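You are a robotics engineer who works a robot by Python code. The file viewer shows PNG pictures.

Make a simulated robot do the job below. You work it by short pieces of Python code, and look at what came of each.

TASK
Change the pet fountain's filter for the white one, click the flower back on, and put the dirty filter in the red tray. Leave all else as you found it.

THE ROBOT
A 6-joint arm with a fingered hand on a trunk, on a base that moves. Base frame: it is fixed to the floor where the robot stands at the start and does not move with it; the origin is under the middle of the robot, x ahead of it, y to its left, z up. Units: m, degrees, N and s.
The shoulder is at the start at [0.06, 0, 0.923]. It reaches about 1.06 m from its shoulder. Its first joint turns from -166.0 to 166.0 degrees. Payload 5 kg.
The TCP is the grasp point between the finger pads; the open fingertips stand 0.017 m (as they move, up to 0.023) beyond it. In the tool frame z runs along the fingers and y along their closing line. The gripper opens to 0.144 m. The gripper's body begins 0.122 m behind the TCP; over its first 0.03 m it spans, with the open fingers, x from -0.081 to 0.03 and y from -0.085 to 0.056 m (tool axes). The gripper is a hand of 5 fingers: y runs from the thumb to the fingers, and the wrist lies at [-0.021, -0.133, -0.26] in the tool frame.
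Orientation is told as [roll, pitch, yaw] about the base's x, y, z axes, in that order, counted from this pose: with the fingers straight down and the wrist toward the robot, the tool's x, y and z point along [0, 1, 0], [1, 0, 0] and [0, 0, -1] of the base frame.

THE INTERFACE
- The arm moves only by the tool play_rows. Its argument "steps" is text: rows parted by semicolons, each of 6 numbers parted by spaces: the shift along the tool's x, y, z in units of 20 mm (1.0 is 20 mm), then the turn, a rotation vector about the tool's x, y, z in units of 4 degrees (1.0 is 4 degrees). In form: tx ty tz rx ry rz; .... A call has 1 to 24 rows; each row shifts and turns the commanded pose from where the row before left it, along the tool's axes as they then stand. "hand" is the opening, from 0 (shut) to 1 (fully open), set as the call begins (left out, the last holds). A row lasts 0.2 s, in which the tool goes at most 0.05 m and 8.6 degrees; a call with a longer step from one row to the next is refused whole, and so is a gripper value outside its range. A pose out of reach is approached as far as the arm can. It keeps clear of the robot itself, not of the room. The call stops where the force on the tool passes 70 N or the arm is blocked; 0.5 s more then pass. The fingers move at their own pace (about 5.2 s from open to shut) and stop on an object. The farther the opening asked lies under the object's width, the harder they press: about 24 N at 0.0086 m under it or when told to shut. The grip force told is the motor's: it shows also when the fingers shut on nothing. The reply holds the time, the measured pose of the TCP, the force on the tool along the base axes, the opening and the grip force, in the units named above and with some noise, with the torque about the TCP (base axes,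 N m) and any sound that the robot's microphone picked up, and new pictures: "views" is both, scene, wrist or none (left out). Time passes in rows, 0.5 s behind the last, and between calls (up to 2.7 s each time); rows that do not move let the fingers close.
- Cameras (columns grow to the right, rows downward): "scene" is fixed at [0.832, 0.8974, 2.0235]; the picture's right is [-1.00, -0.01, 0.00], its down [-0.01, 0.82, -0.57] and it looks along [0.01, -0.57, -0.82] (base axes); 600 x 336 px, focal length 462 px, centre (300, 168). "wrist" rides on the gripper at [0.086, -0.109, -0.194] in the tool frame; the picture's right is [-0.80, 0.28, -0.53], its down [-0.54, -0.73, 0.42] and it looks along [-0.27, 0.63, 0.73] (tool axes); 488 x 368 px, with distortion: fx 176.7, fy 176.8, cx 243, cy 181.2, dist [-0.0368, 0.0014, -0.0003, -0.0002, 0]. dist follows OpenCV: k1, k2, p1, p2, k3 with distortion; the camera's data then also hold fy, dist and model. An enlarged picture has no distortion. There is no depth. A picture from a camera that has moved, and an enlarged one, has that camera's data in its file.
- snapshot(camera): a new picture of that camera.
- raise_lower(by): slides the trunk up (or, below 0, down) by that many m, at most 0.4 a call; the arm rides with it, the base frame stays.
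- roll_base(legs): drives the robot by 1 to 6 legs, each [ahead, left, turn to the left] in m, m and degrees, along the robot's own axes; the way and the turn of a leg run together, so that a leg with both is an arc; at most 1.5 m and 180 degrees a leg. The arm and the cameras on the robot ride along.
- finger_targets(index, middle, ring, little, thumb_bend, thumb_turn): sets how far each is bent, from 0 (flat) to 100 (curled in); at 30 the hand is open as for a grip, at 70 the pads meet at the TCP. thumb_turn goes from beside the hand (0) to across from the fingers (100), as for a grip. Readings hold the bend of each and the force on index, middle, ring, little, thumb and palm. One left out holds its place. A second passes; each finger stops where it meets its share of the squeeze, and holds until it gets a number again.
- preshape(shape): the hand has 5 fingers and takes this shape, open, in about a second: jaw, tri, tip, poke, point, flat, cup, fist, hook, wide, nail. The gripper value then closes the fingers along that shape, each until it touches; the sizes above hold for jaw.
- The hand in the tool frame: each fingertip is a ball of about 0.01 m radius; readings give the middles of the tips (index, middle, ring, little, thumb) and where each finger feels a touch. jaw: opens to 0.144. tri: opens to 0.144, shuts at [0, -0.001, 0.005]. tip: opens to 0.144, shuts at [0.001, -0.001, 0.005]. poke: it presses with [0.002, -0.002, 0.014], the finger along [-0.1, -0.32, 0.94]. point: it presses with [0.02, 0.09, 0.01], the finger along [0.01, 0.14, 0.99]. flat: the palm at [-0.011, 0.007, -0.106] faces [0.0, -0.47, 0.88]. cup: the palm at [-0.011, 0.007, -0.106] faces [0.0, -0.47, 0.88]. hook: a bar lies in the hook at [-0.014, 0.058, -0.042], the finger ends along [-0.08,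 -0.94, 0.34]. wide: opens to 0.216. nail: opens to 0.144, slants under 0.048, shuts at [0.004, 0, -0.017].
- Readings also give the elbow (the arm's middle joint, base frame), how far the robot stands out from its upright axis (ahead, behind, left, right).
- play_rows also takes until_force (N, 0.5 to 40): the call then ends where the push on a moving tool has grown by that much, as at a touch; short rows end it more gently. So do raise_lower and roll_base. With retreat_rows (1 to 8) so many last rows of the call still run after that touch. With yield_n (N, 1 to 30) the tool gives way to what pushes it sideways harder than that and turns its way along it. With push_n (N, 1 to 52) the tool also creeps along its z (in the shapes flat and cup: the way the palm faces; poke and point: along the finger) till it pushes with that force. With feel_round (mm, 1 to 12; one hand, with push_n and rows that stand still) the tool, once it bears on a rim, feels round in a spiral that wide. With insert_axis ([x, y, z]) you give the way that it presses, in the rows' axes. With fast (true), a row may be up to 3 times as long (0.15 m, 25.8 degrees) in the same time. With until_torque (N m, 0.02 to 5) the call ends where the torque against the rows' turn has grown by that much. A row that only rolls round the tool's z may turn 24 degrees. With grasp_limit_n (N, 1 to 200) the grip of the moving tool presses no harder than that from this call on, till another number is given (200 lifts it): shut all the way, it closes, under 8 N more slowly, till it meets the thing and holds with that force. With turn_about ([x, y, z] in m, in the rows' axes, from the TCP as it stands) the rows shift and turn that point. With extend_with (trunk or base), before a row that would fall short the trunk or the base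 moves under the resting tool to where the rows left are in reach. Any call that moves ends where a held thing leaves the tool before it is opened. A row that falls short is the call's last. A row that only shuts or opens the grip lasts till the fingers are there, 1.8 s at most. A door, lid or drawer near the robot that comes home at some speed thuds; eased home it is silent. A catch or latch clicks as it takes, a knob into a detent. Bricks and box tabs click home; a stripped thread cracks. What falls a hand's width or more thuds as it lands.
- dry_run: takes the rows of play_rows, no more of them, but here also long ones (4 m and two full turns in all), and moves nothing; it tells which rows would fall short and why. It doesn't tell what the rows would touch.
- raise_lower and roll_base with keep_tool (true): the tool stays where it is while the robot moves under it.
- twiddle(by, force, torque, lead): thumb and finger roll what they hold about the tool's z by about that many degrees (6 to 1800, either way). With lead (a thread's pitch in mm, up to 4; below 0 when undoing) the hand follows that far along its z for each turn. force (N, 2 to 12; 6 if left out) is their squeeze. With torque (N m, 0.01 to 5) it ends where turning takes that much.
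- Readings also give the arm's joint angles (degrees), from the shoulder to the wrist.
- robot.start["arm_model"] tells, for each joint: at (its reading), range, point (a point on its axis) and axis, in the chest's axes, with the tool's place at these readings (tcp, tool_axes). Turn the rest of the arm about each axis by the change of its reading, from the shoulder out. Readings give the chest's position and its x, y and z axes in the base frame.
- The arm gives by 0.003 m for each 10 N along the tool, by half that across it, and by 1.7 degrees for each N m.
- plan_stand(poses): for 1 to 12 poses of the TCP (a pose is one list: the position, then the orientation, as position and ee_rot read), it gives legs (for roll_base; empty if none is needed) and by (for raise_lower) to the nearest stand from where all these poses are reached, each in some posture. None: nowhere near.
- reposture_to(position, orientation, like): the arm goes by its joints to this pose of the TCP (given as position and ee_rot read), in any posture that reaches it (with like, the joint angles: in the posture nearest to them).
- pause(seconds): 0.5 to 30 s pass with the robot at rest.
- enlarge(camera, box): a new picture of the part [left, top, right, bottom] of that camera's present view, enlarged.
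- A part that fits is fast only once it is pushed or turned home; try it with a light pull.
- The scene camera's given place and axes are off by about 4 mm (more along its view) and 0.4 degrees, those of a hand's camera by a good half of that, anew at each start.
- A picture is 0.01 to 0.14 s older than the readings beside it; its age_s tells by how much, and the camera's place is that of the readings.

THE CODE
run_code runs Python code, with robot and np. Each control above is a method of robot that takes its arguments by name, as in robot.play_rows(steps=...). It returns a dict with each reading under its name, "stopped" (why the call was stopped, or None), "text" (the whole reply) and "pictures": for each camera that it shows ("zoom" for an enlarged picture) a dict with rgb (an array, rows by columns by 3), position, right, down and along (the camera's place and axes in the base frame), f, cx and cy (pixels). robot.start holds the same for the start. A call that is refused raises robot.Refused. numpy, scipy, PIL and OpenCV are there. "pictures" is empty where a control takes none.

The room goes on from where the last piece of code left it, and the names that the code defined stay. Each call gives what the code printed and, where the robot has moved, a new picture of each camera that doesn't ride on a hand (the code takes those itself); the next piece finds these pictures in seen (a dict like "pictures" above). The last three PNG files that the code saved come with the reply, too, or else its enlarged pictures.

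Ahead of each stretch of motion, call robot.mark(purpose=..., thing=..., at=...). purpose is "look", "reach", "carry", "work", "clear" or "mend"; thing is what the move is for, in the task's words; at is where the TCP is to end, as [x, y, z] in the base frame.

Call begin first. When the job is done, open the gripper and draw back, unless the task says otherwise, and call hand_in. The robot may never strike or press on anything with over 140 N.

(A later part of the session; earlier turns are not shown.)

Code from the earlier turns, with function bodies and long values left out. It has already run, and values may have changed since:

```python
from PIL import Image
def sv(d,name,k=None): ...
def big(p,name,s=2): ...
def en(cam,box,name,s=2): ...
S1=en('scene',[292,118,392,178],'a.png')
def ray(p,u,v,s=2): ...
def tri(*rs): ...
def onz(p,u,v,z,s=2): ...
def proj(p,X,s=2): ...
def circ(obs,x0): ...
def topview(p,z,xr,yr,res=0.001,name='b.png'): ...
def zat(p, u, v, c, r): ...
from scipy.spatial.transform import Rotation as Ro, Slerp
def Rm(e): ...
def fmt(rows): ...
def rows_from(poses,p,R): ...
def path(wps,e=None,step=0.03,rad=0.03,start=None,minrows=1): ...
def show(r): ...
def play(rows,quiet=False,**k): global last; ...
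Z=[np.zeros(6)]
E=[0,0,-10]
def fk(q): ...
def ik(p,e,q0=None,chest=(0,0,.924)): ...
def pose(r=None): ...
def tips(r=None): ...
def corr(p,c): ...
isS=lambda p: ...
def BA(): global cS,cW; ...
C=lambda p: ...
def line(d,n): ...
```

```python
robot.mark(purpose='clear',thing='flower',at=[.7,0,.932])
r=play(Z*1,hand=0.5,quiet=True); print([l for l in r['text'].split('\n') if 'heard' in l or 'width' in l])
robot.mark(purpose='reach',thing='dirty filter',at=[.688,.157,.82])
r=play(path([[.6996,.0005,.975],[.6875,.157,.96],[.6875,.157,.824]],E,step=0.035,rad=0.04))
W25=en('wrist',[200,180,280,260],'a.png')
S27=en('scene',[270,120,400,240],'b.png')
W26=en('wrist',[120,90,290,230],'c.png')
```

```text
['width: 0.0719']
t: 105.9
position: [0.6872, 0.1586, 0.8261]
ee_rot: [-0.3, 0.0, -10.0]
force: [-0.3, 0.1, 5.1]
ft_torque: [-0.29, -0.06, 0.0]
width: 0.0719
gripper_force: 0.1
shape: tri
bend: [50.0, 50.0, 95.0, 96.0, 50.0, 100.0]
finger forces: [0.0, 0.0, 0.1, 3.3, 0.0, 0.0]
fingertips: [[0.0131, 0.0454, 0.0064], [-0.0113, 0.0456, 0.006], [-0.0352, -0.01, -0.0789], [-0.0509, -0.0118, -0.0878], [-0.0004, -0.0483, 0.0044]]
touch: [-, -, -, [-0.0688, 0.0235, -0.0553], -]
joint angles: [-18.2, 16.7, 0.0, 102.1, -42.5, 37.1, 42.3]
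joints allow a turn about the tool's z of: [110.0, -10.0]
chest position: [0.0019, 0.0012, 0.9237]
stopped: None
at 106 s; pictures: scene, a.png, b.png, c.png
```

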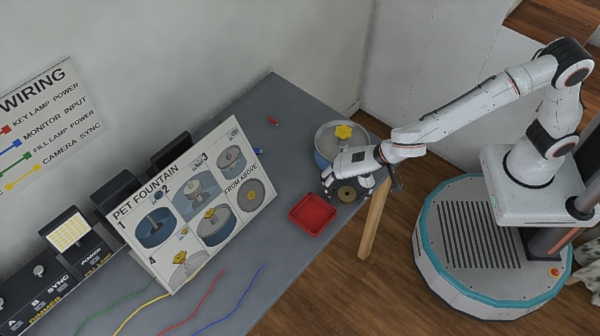

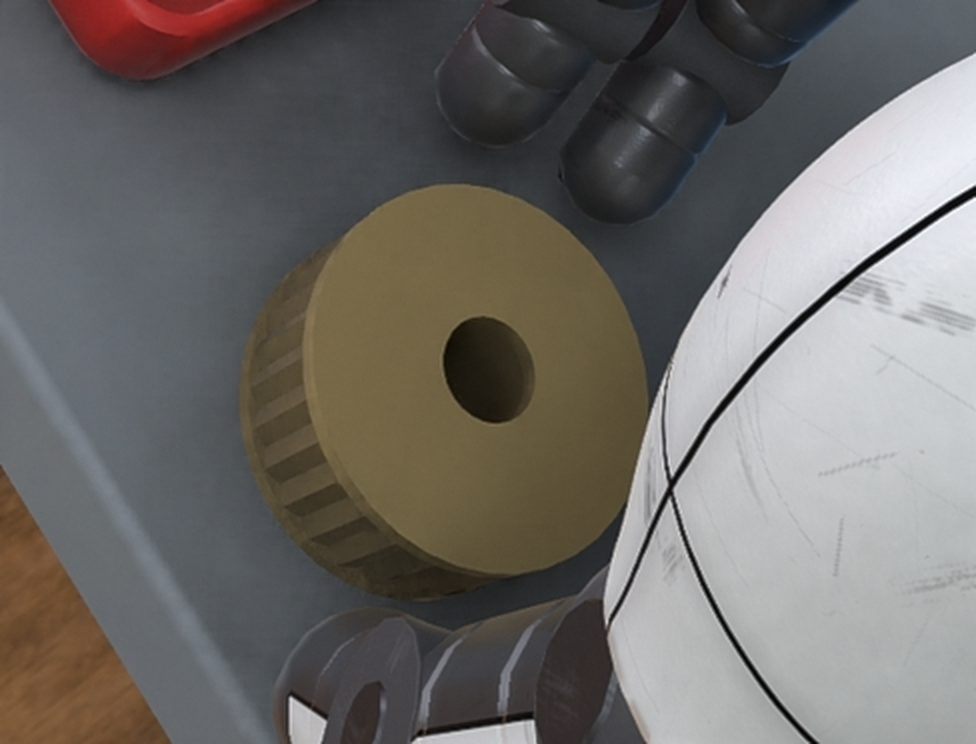

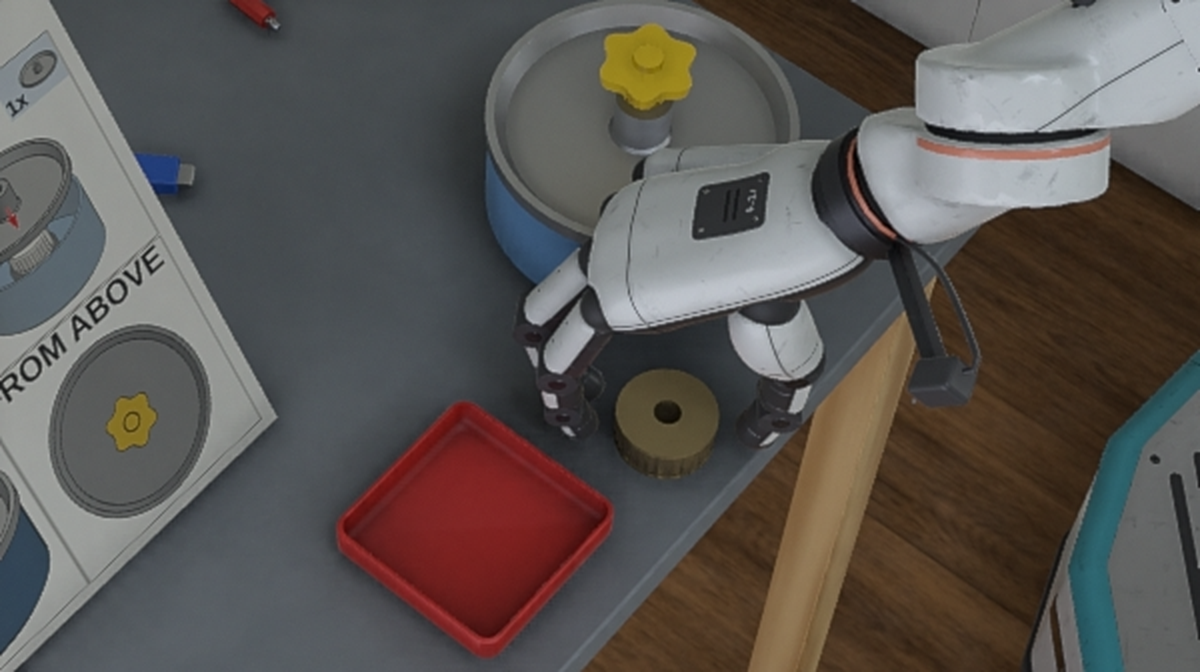

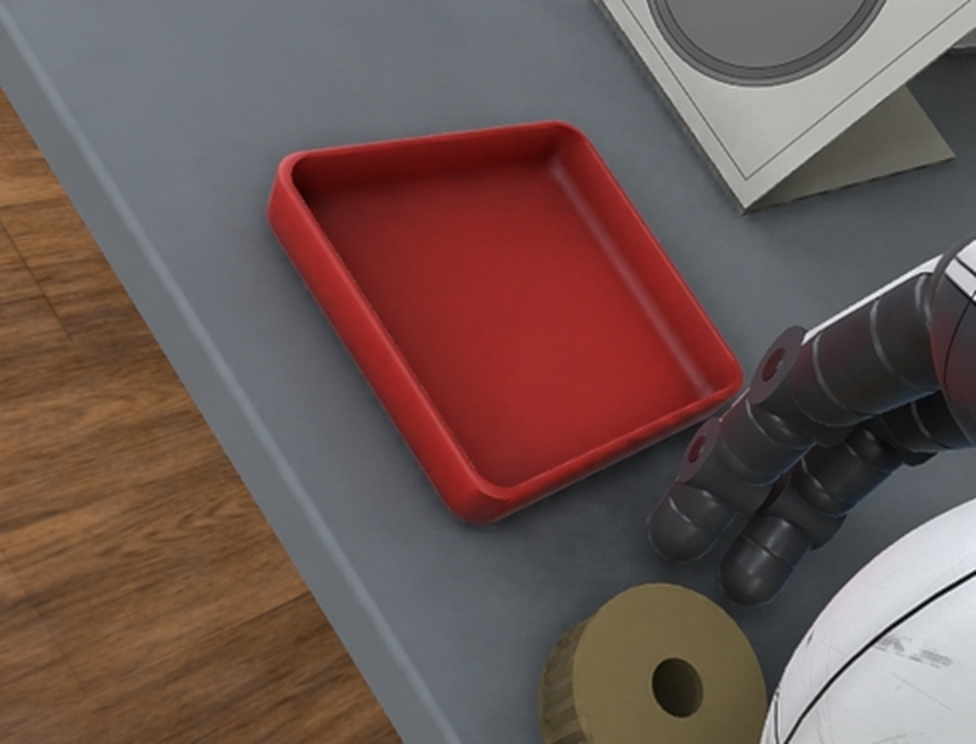

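```python
robot.mark(purpose='reach',thing='dirty filter',at=[.6875,.158,.822])
p,R=pose(); Q=Rm(E)@Ro.from_rotvec([0,-8,0],degrees=True).as_matrix()
print('knuckle',p+R@[-.0688,.0235,-.0553],np.array([.6875,.158,.823])+Q@[-.0688,.0235,-.0553])
Q1=Rm(E)@Ro.from_rotvec([0,-5,0],degrees=True).as_matrix()
r=play(rows_from([(p,Q1),(p+[0,0,-.0015],Q)],p,R),hand=0.46)
W27=en('wrist',[200,180,280,260],'a.png')
S28=en('scene',[270,120,400,240],'b.png')
```

```text
knuckle [0.6984 0.0871 0.8818] [0.7001 0.0944 0.8873]
t: 106.8
position: [0.6885, 0.1585, 0.8216]
ee_rot: [-7.5, 0.1, -10.0]
force: [-0.4, -0.1, 0.4]
ft_torque: [0.0, -0.01, -0.01]
width: 0.0624
gripper_force: 0.0
shape: tri
bend: [52.0, 52.0, 95.0, 97.0, 53.0, 100.0]
finger forces: [0.0, 0.1, 0.0, 0.0, 0.0, 0.1]
fingertips: [[0.0123, 0.0435, 0.0052], [-0.0113, 0.0422, 0.0067], [-0.0352, -0.01, -0.0789], [-0.0523, -0.0113, -0.0879], [0.0007, -0.0431, 0.0043]]
joint angles: [-21.2, 19.3, 0.0, 98.9, -51.6, 44.9, 43.8]
joints allow a turn about the tool's z of: [100.0, -20.0]
chest position: [0.0014, 0.0003, 0.9233]
stopped: None
at 107 s; pictures: scene, a.png, b.png
```

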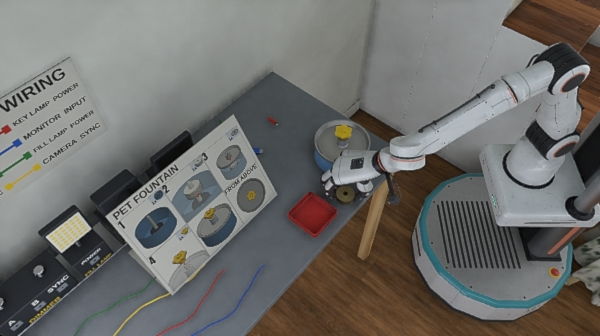

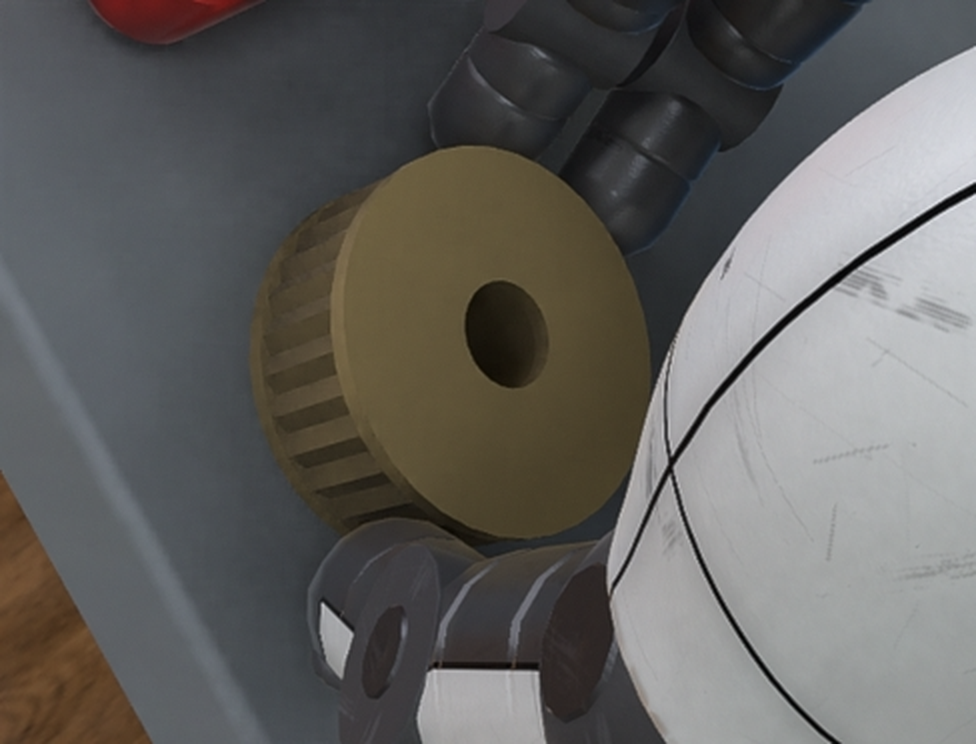

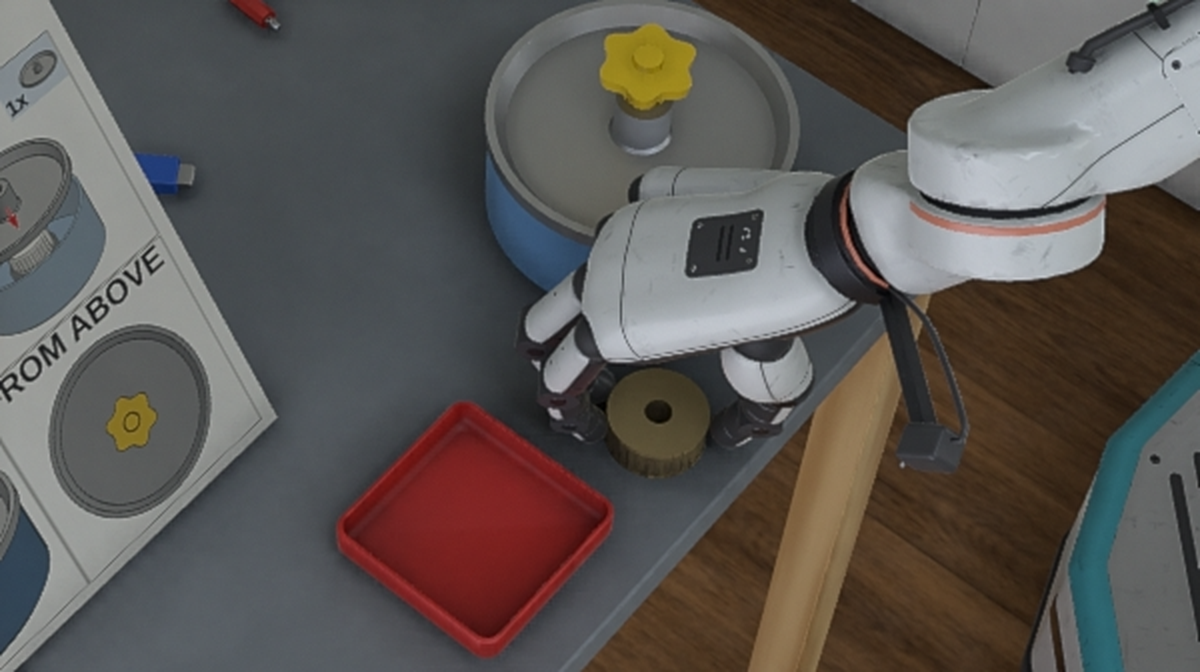

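```python
r=play(line([.001,0,0],1)+Z*4,hand=0.0,grasp_limit_n=14)
W28=en('wrist',[200,180,280,260],'a.png')
S29=en('scene',[270,120,400,240],'b.png')
for uv in [(288,153),(568,122),(742,378),(492,497)]: print(onz(C(W26),*uv,.82))
```

```text
t: 108.3
position: [0.6888, 0.1582, 0.823]
ee_rot: [-7.4, 0.1, -10.0]
force: [0.4, 0.3, -0.3]
mean force: [0.28, -0.19, 0.16]
ft_torque: [-0.04, -0.01, -0.02]
width: 0.0489
gripper_force: 14.1
shape: tri
bend: [57.0, 57.0, 98.0, 99.0, 56.0, 100.0]
finger forces: [7.2, 5.9, 0.0, 0.0, 12.9, 0.0]
fingertips: [[0.0126, 0.0339, 0.0058], [-0.0111, 0.0336, 0.005], [-0.0353, -0.01, -0.0844], [-0.051, -0.01, -0.0941], [-0.0004, -0.0354, 0.004]]
touch: [[0.0114, 0.0271, 0.0065], [-0.0097, 0.0261, 0.0052], -, -, [0.0011, -0.027, 0.0037]]
joint angles: [-21.1, 19.4, 0.0, 98.8, -51.5, 44.8, 43.7]
joints allow a turn about the tool's z of: [100.0, -20.0]
chest position: [0.0014, 0.0003, 0.9233]
stopped: None

[0.7911 0.2978 0.82  ]
[0.8669 0.2329 0.82  ]
[0.8003 0.1517 0.82  ]
[0.7195 0.2183 0.82  ]
at 108 s; pictures: scene, a.png, b.png
```

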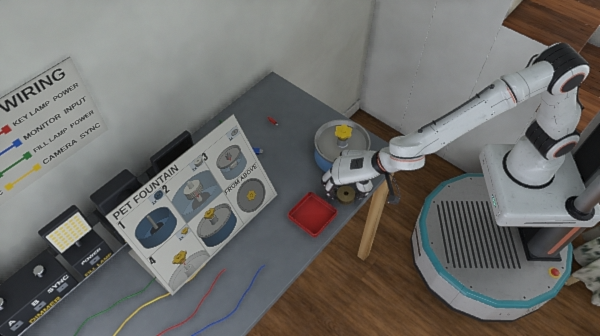

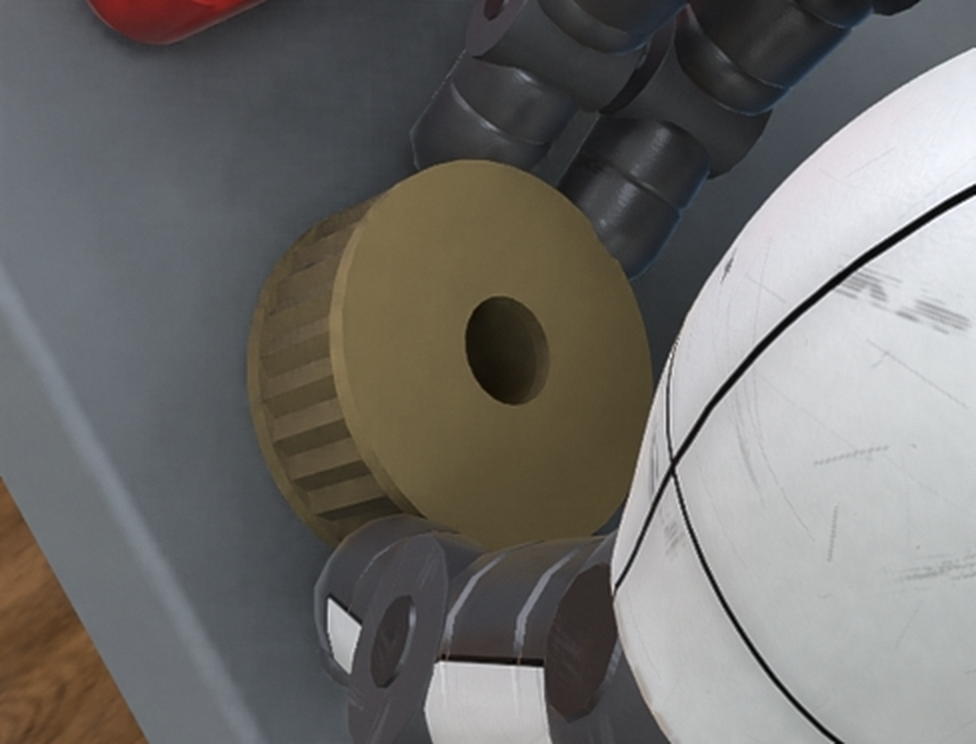

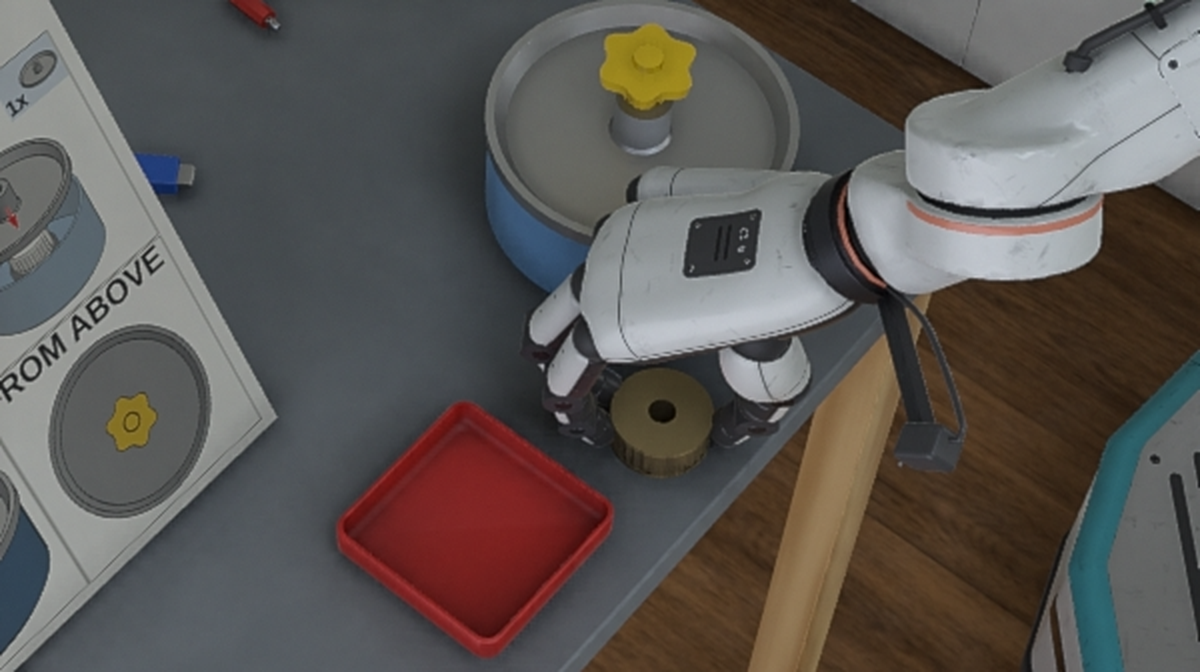

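```python
E2=[-7.4,.1,4]
robot.mark(purpose='carry',thing='dirty filter',at=[.787,.224,.826])
r=play(path([[.691,.163,.88],[.787,.224,.88],[.787,.224,.843]],E2,step=0.028,rad=0.03))
r=play(line([.787-r['position'][0],.224-r['position'][1],-.026],10),until_force=2.5)
W29=en('wrist',[170,150,310,290],'a.png')
S30=en('scene',[262,160,362,245],'b.png')
```

```text
t: 110.9
position: [0.7874, 0.2263, 0.8427]
ee_rot: [-7.7, 0.1, 3.9]
force: [-0.2, 1.1, -0.2]
ft_torque: [0.0, -0.07, -0.01]
width: 0.0481
gripper_force: 13.7
shape: tri
bend: [57.0, 57.0, 100.0, 100.0, 56.0, 100.0]
finger forces: [6.9, 5.8, 0.0, 0.0, 12.6, 0.0]
fingertips: [[0.0126, 0.0339, 0.0058], [-0.0111, 0.0336, 0.005], [-0.0365, -0.0069, -0.0921], [-0.0515, -0.0076, -0.1002], [-0.0004, -0.0354, 0.004]]
touch: [[0.0112, 0.0276, 0.0055], [-0.0102, 0.026, 0.0051], -, -, [0.0008, -0.0275, 0.004]]
joint angles: [-21.2, 34.3, 0.0, 73.5, -37.8, 47.2, 17.2]
joints allow a turn about the tool's z of: [70.0, -80.0]
chest position: [0.0017, 0.0005, 0.9233]
stopped: None

t: 113.0
position: [0.7864, 0.2219, 0.8272]
ee_rot: [-7.7, 0.0, 3.8]
force: [-0.3, -0.1, 1.2]
ft_torque: [0.02, -0.06, -0.01]
width: 0.0482
gripper_force: 14.1
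shape: tri
bend: [57.0, 57.0, 100.0, 100.0, 56.0, 100.0]
finger forces: [7.1, 5.8, 0.0, 0.1, 12.7, 0.1]
fingertips: [[0.0126, 0.0339, 0.0058], [-0.0111, 0.0336, 0.005], [-0.0365, -0.0069, -0.0921], [-0.0515, -0.0076, -0.1002], [-0.0004, -0.0354, 0.004]]
touch: [[0.0109, 0.0276, 0.0067], [-0.0099, 0.0261, 0.0052], -, -, [0.0002, -0.0255, 0.0038]]
joint angles: [-20.9, 34.7, 0.0, 75.3, -38.1, 44.7, 19.2]
joints allow a turn about the tool's z of: [70.0, -80.0]
chest position: [0.0016, 0.0005, 0.9233]
stopped in row 8: the force on the tool changed by as much as was asked; the commanded pose now lies on the row's line, as far along as the tool got
stopped: stopped in row 8: the force on the tool changed by as much as was asked; the commanded pose now lies on the row's line, as far along as the tool got
at 113 s; pictures: scene, a.png, b.png
```

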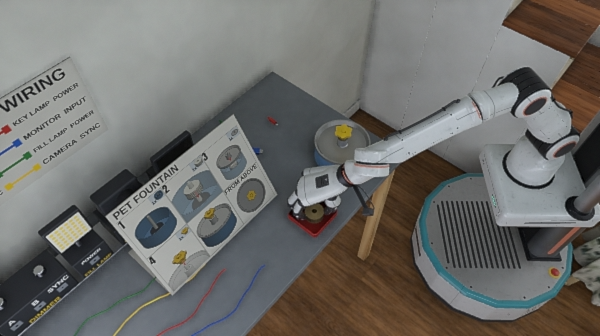

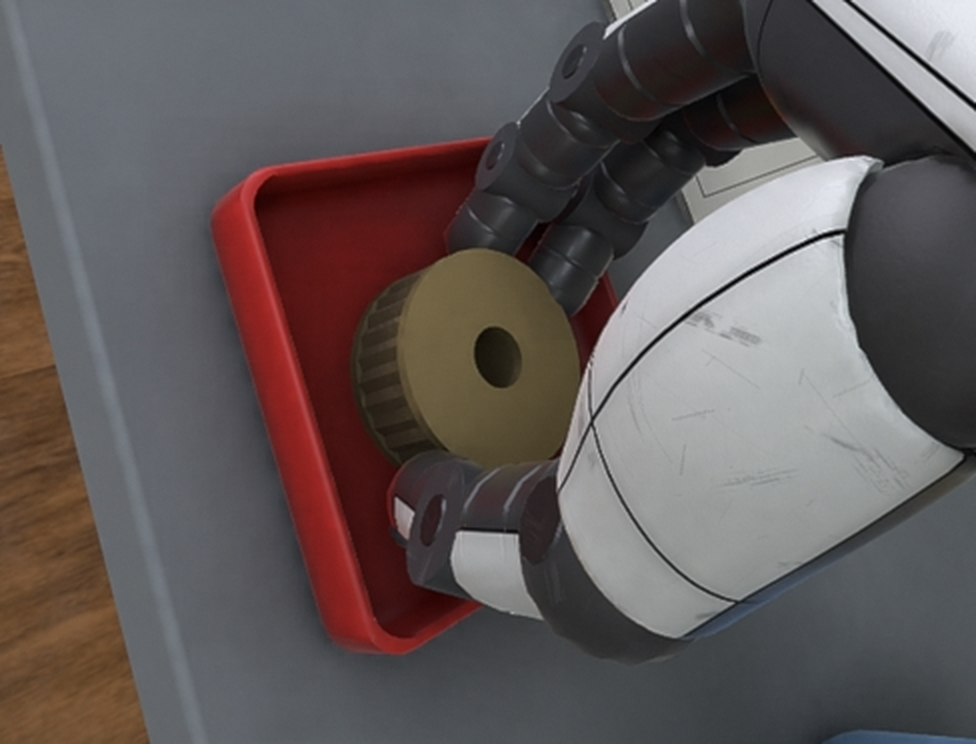

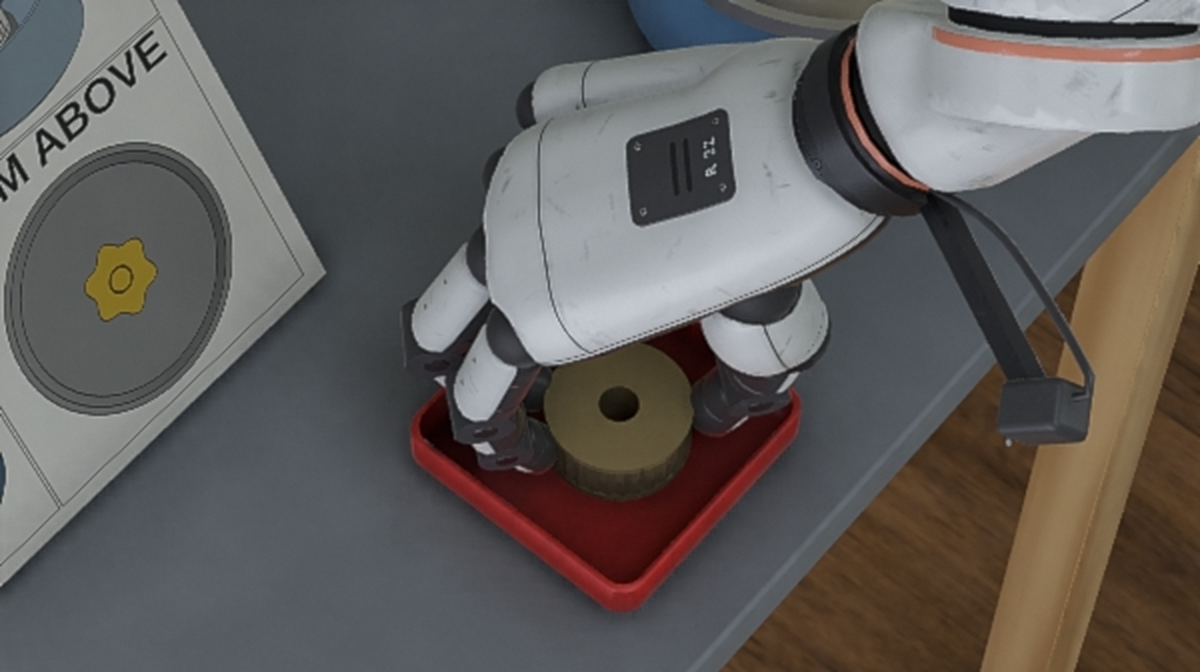

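```python
robot.mark(purpose='clear',thing='dirty filter',at=[.62,.25,1.02])
r=play(Z*1,hand=0.43,quiet=True); print(r['finger forces'],r['width'])
r=play(path([[.7864,.222,.885]],None,step=0.03),quiet=True)
r=play(path([[.76,.228,.97],[.62,.25,1.02]],[0,0,4],step=0.035,rad=0.05),hand=1.0)
S31=en('scene',[200,60,420,260],'a.png')
big(robot.snapshot(camera='wrist')['pictures']['wrist'],'b.png')
```

```text
[0.0, 0.1, 0.0, 0.0, 0.0, 0.0] 0.0619
t: 118.5
position: [0.6224, 0.2497, 1.0208]
ee_rot: [-0.1, -0.2, 4.1]
force: [0.4, 0.4, -0.8]
ft_torque: [0.01, -0.03, 0.01]
width: 0.1364
gripper_force: 0.0
shape: tri
bend: [30.0, 30.0, 95.0, 96.0, 34.0, 97.0]
finger forces: [0.0, 0.1, 0.0, 0.0, 0.1, 0.0]
fingertips: [[0.013, 0.0812, 0.0051], [-0.0122, 0.0822, 0.0059], [-0.0347, -0.0097, -0.0787], [-0.0529, -0.0125, -0.0884], [0.0003, -0.0834, 0.0021]]
joint angles: [-27.1, 4.9, 0.0, 89.3, -34.0, 61.0, 13.2]
joints allow a turn about the tool's z of: [90.0, -120.0]
chest position: [0.001, 0.0004, 0.9233]
stopped: None
at 119 s; pictures: scene, a.png, b.png
```

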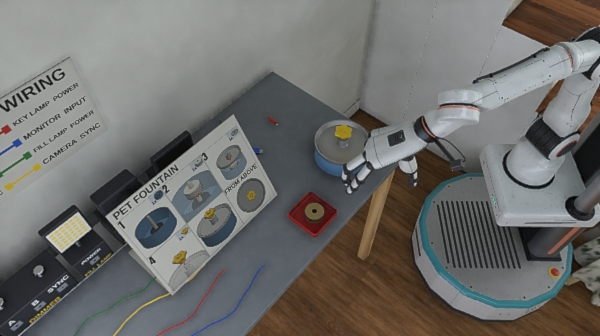

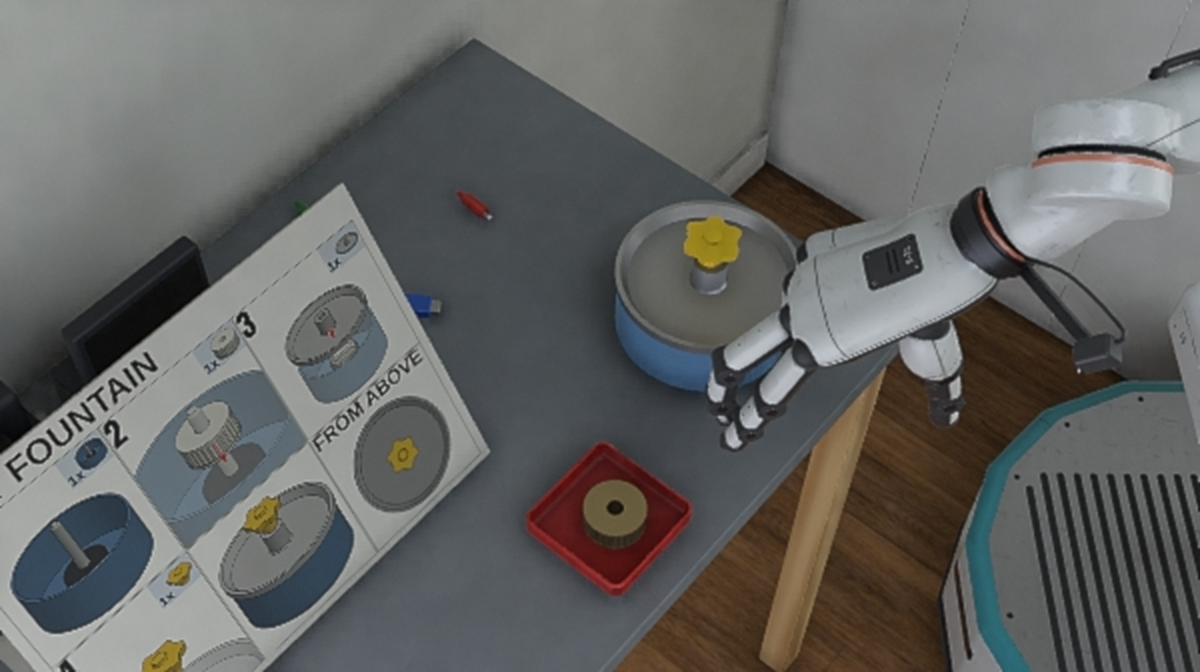

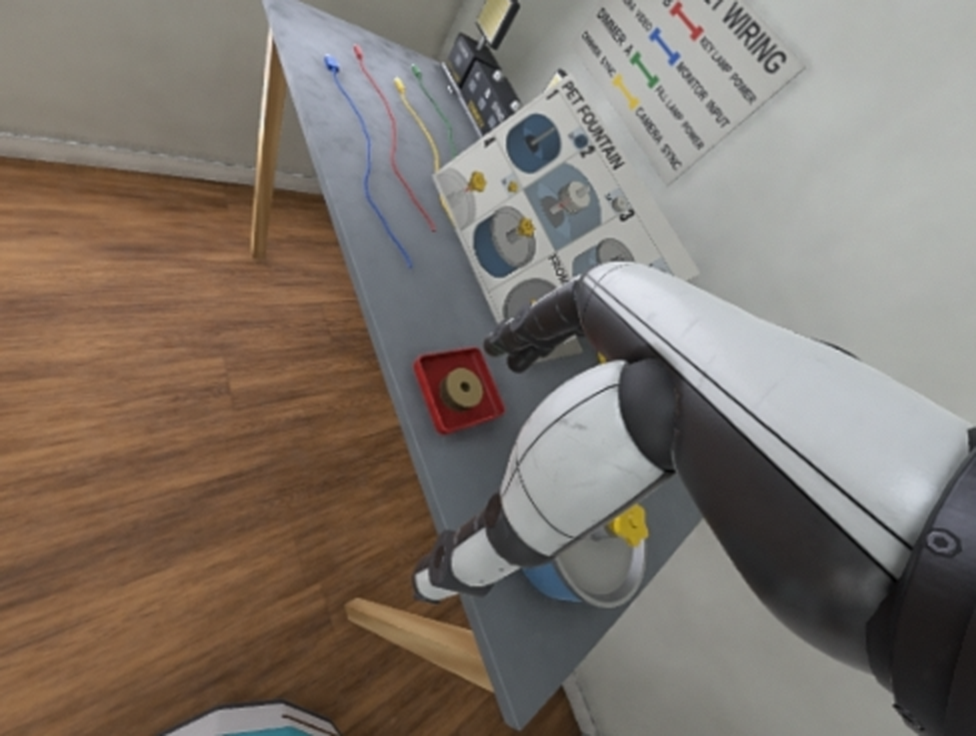

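```python
S32=en('scene',[292,118,392,178],'a.png')
Image.fromarray(np.hstack([S1['rgb'][:,130:480],S32['rgb'][:,130:480]]).astype('uint8')).resize((1400,672),Image.LANCZOS).save('a.png')
```

```text
at 121 s; pictures: a.png
```

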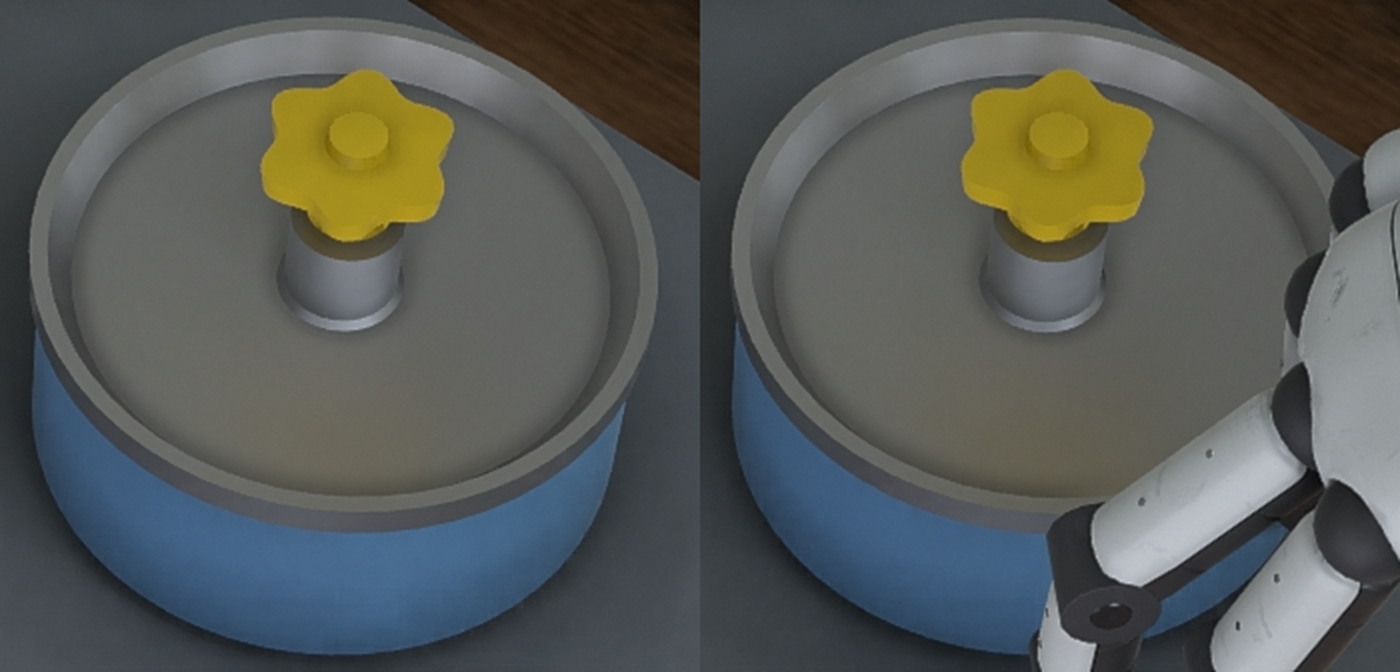

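Request:
hand_in()

```text
Handed in.
```

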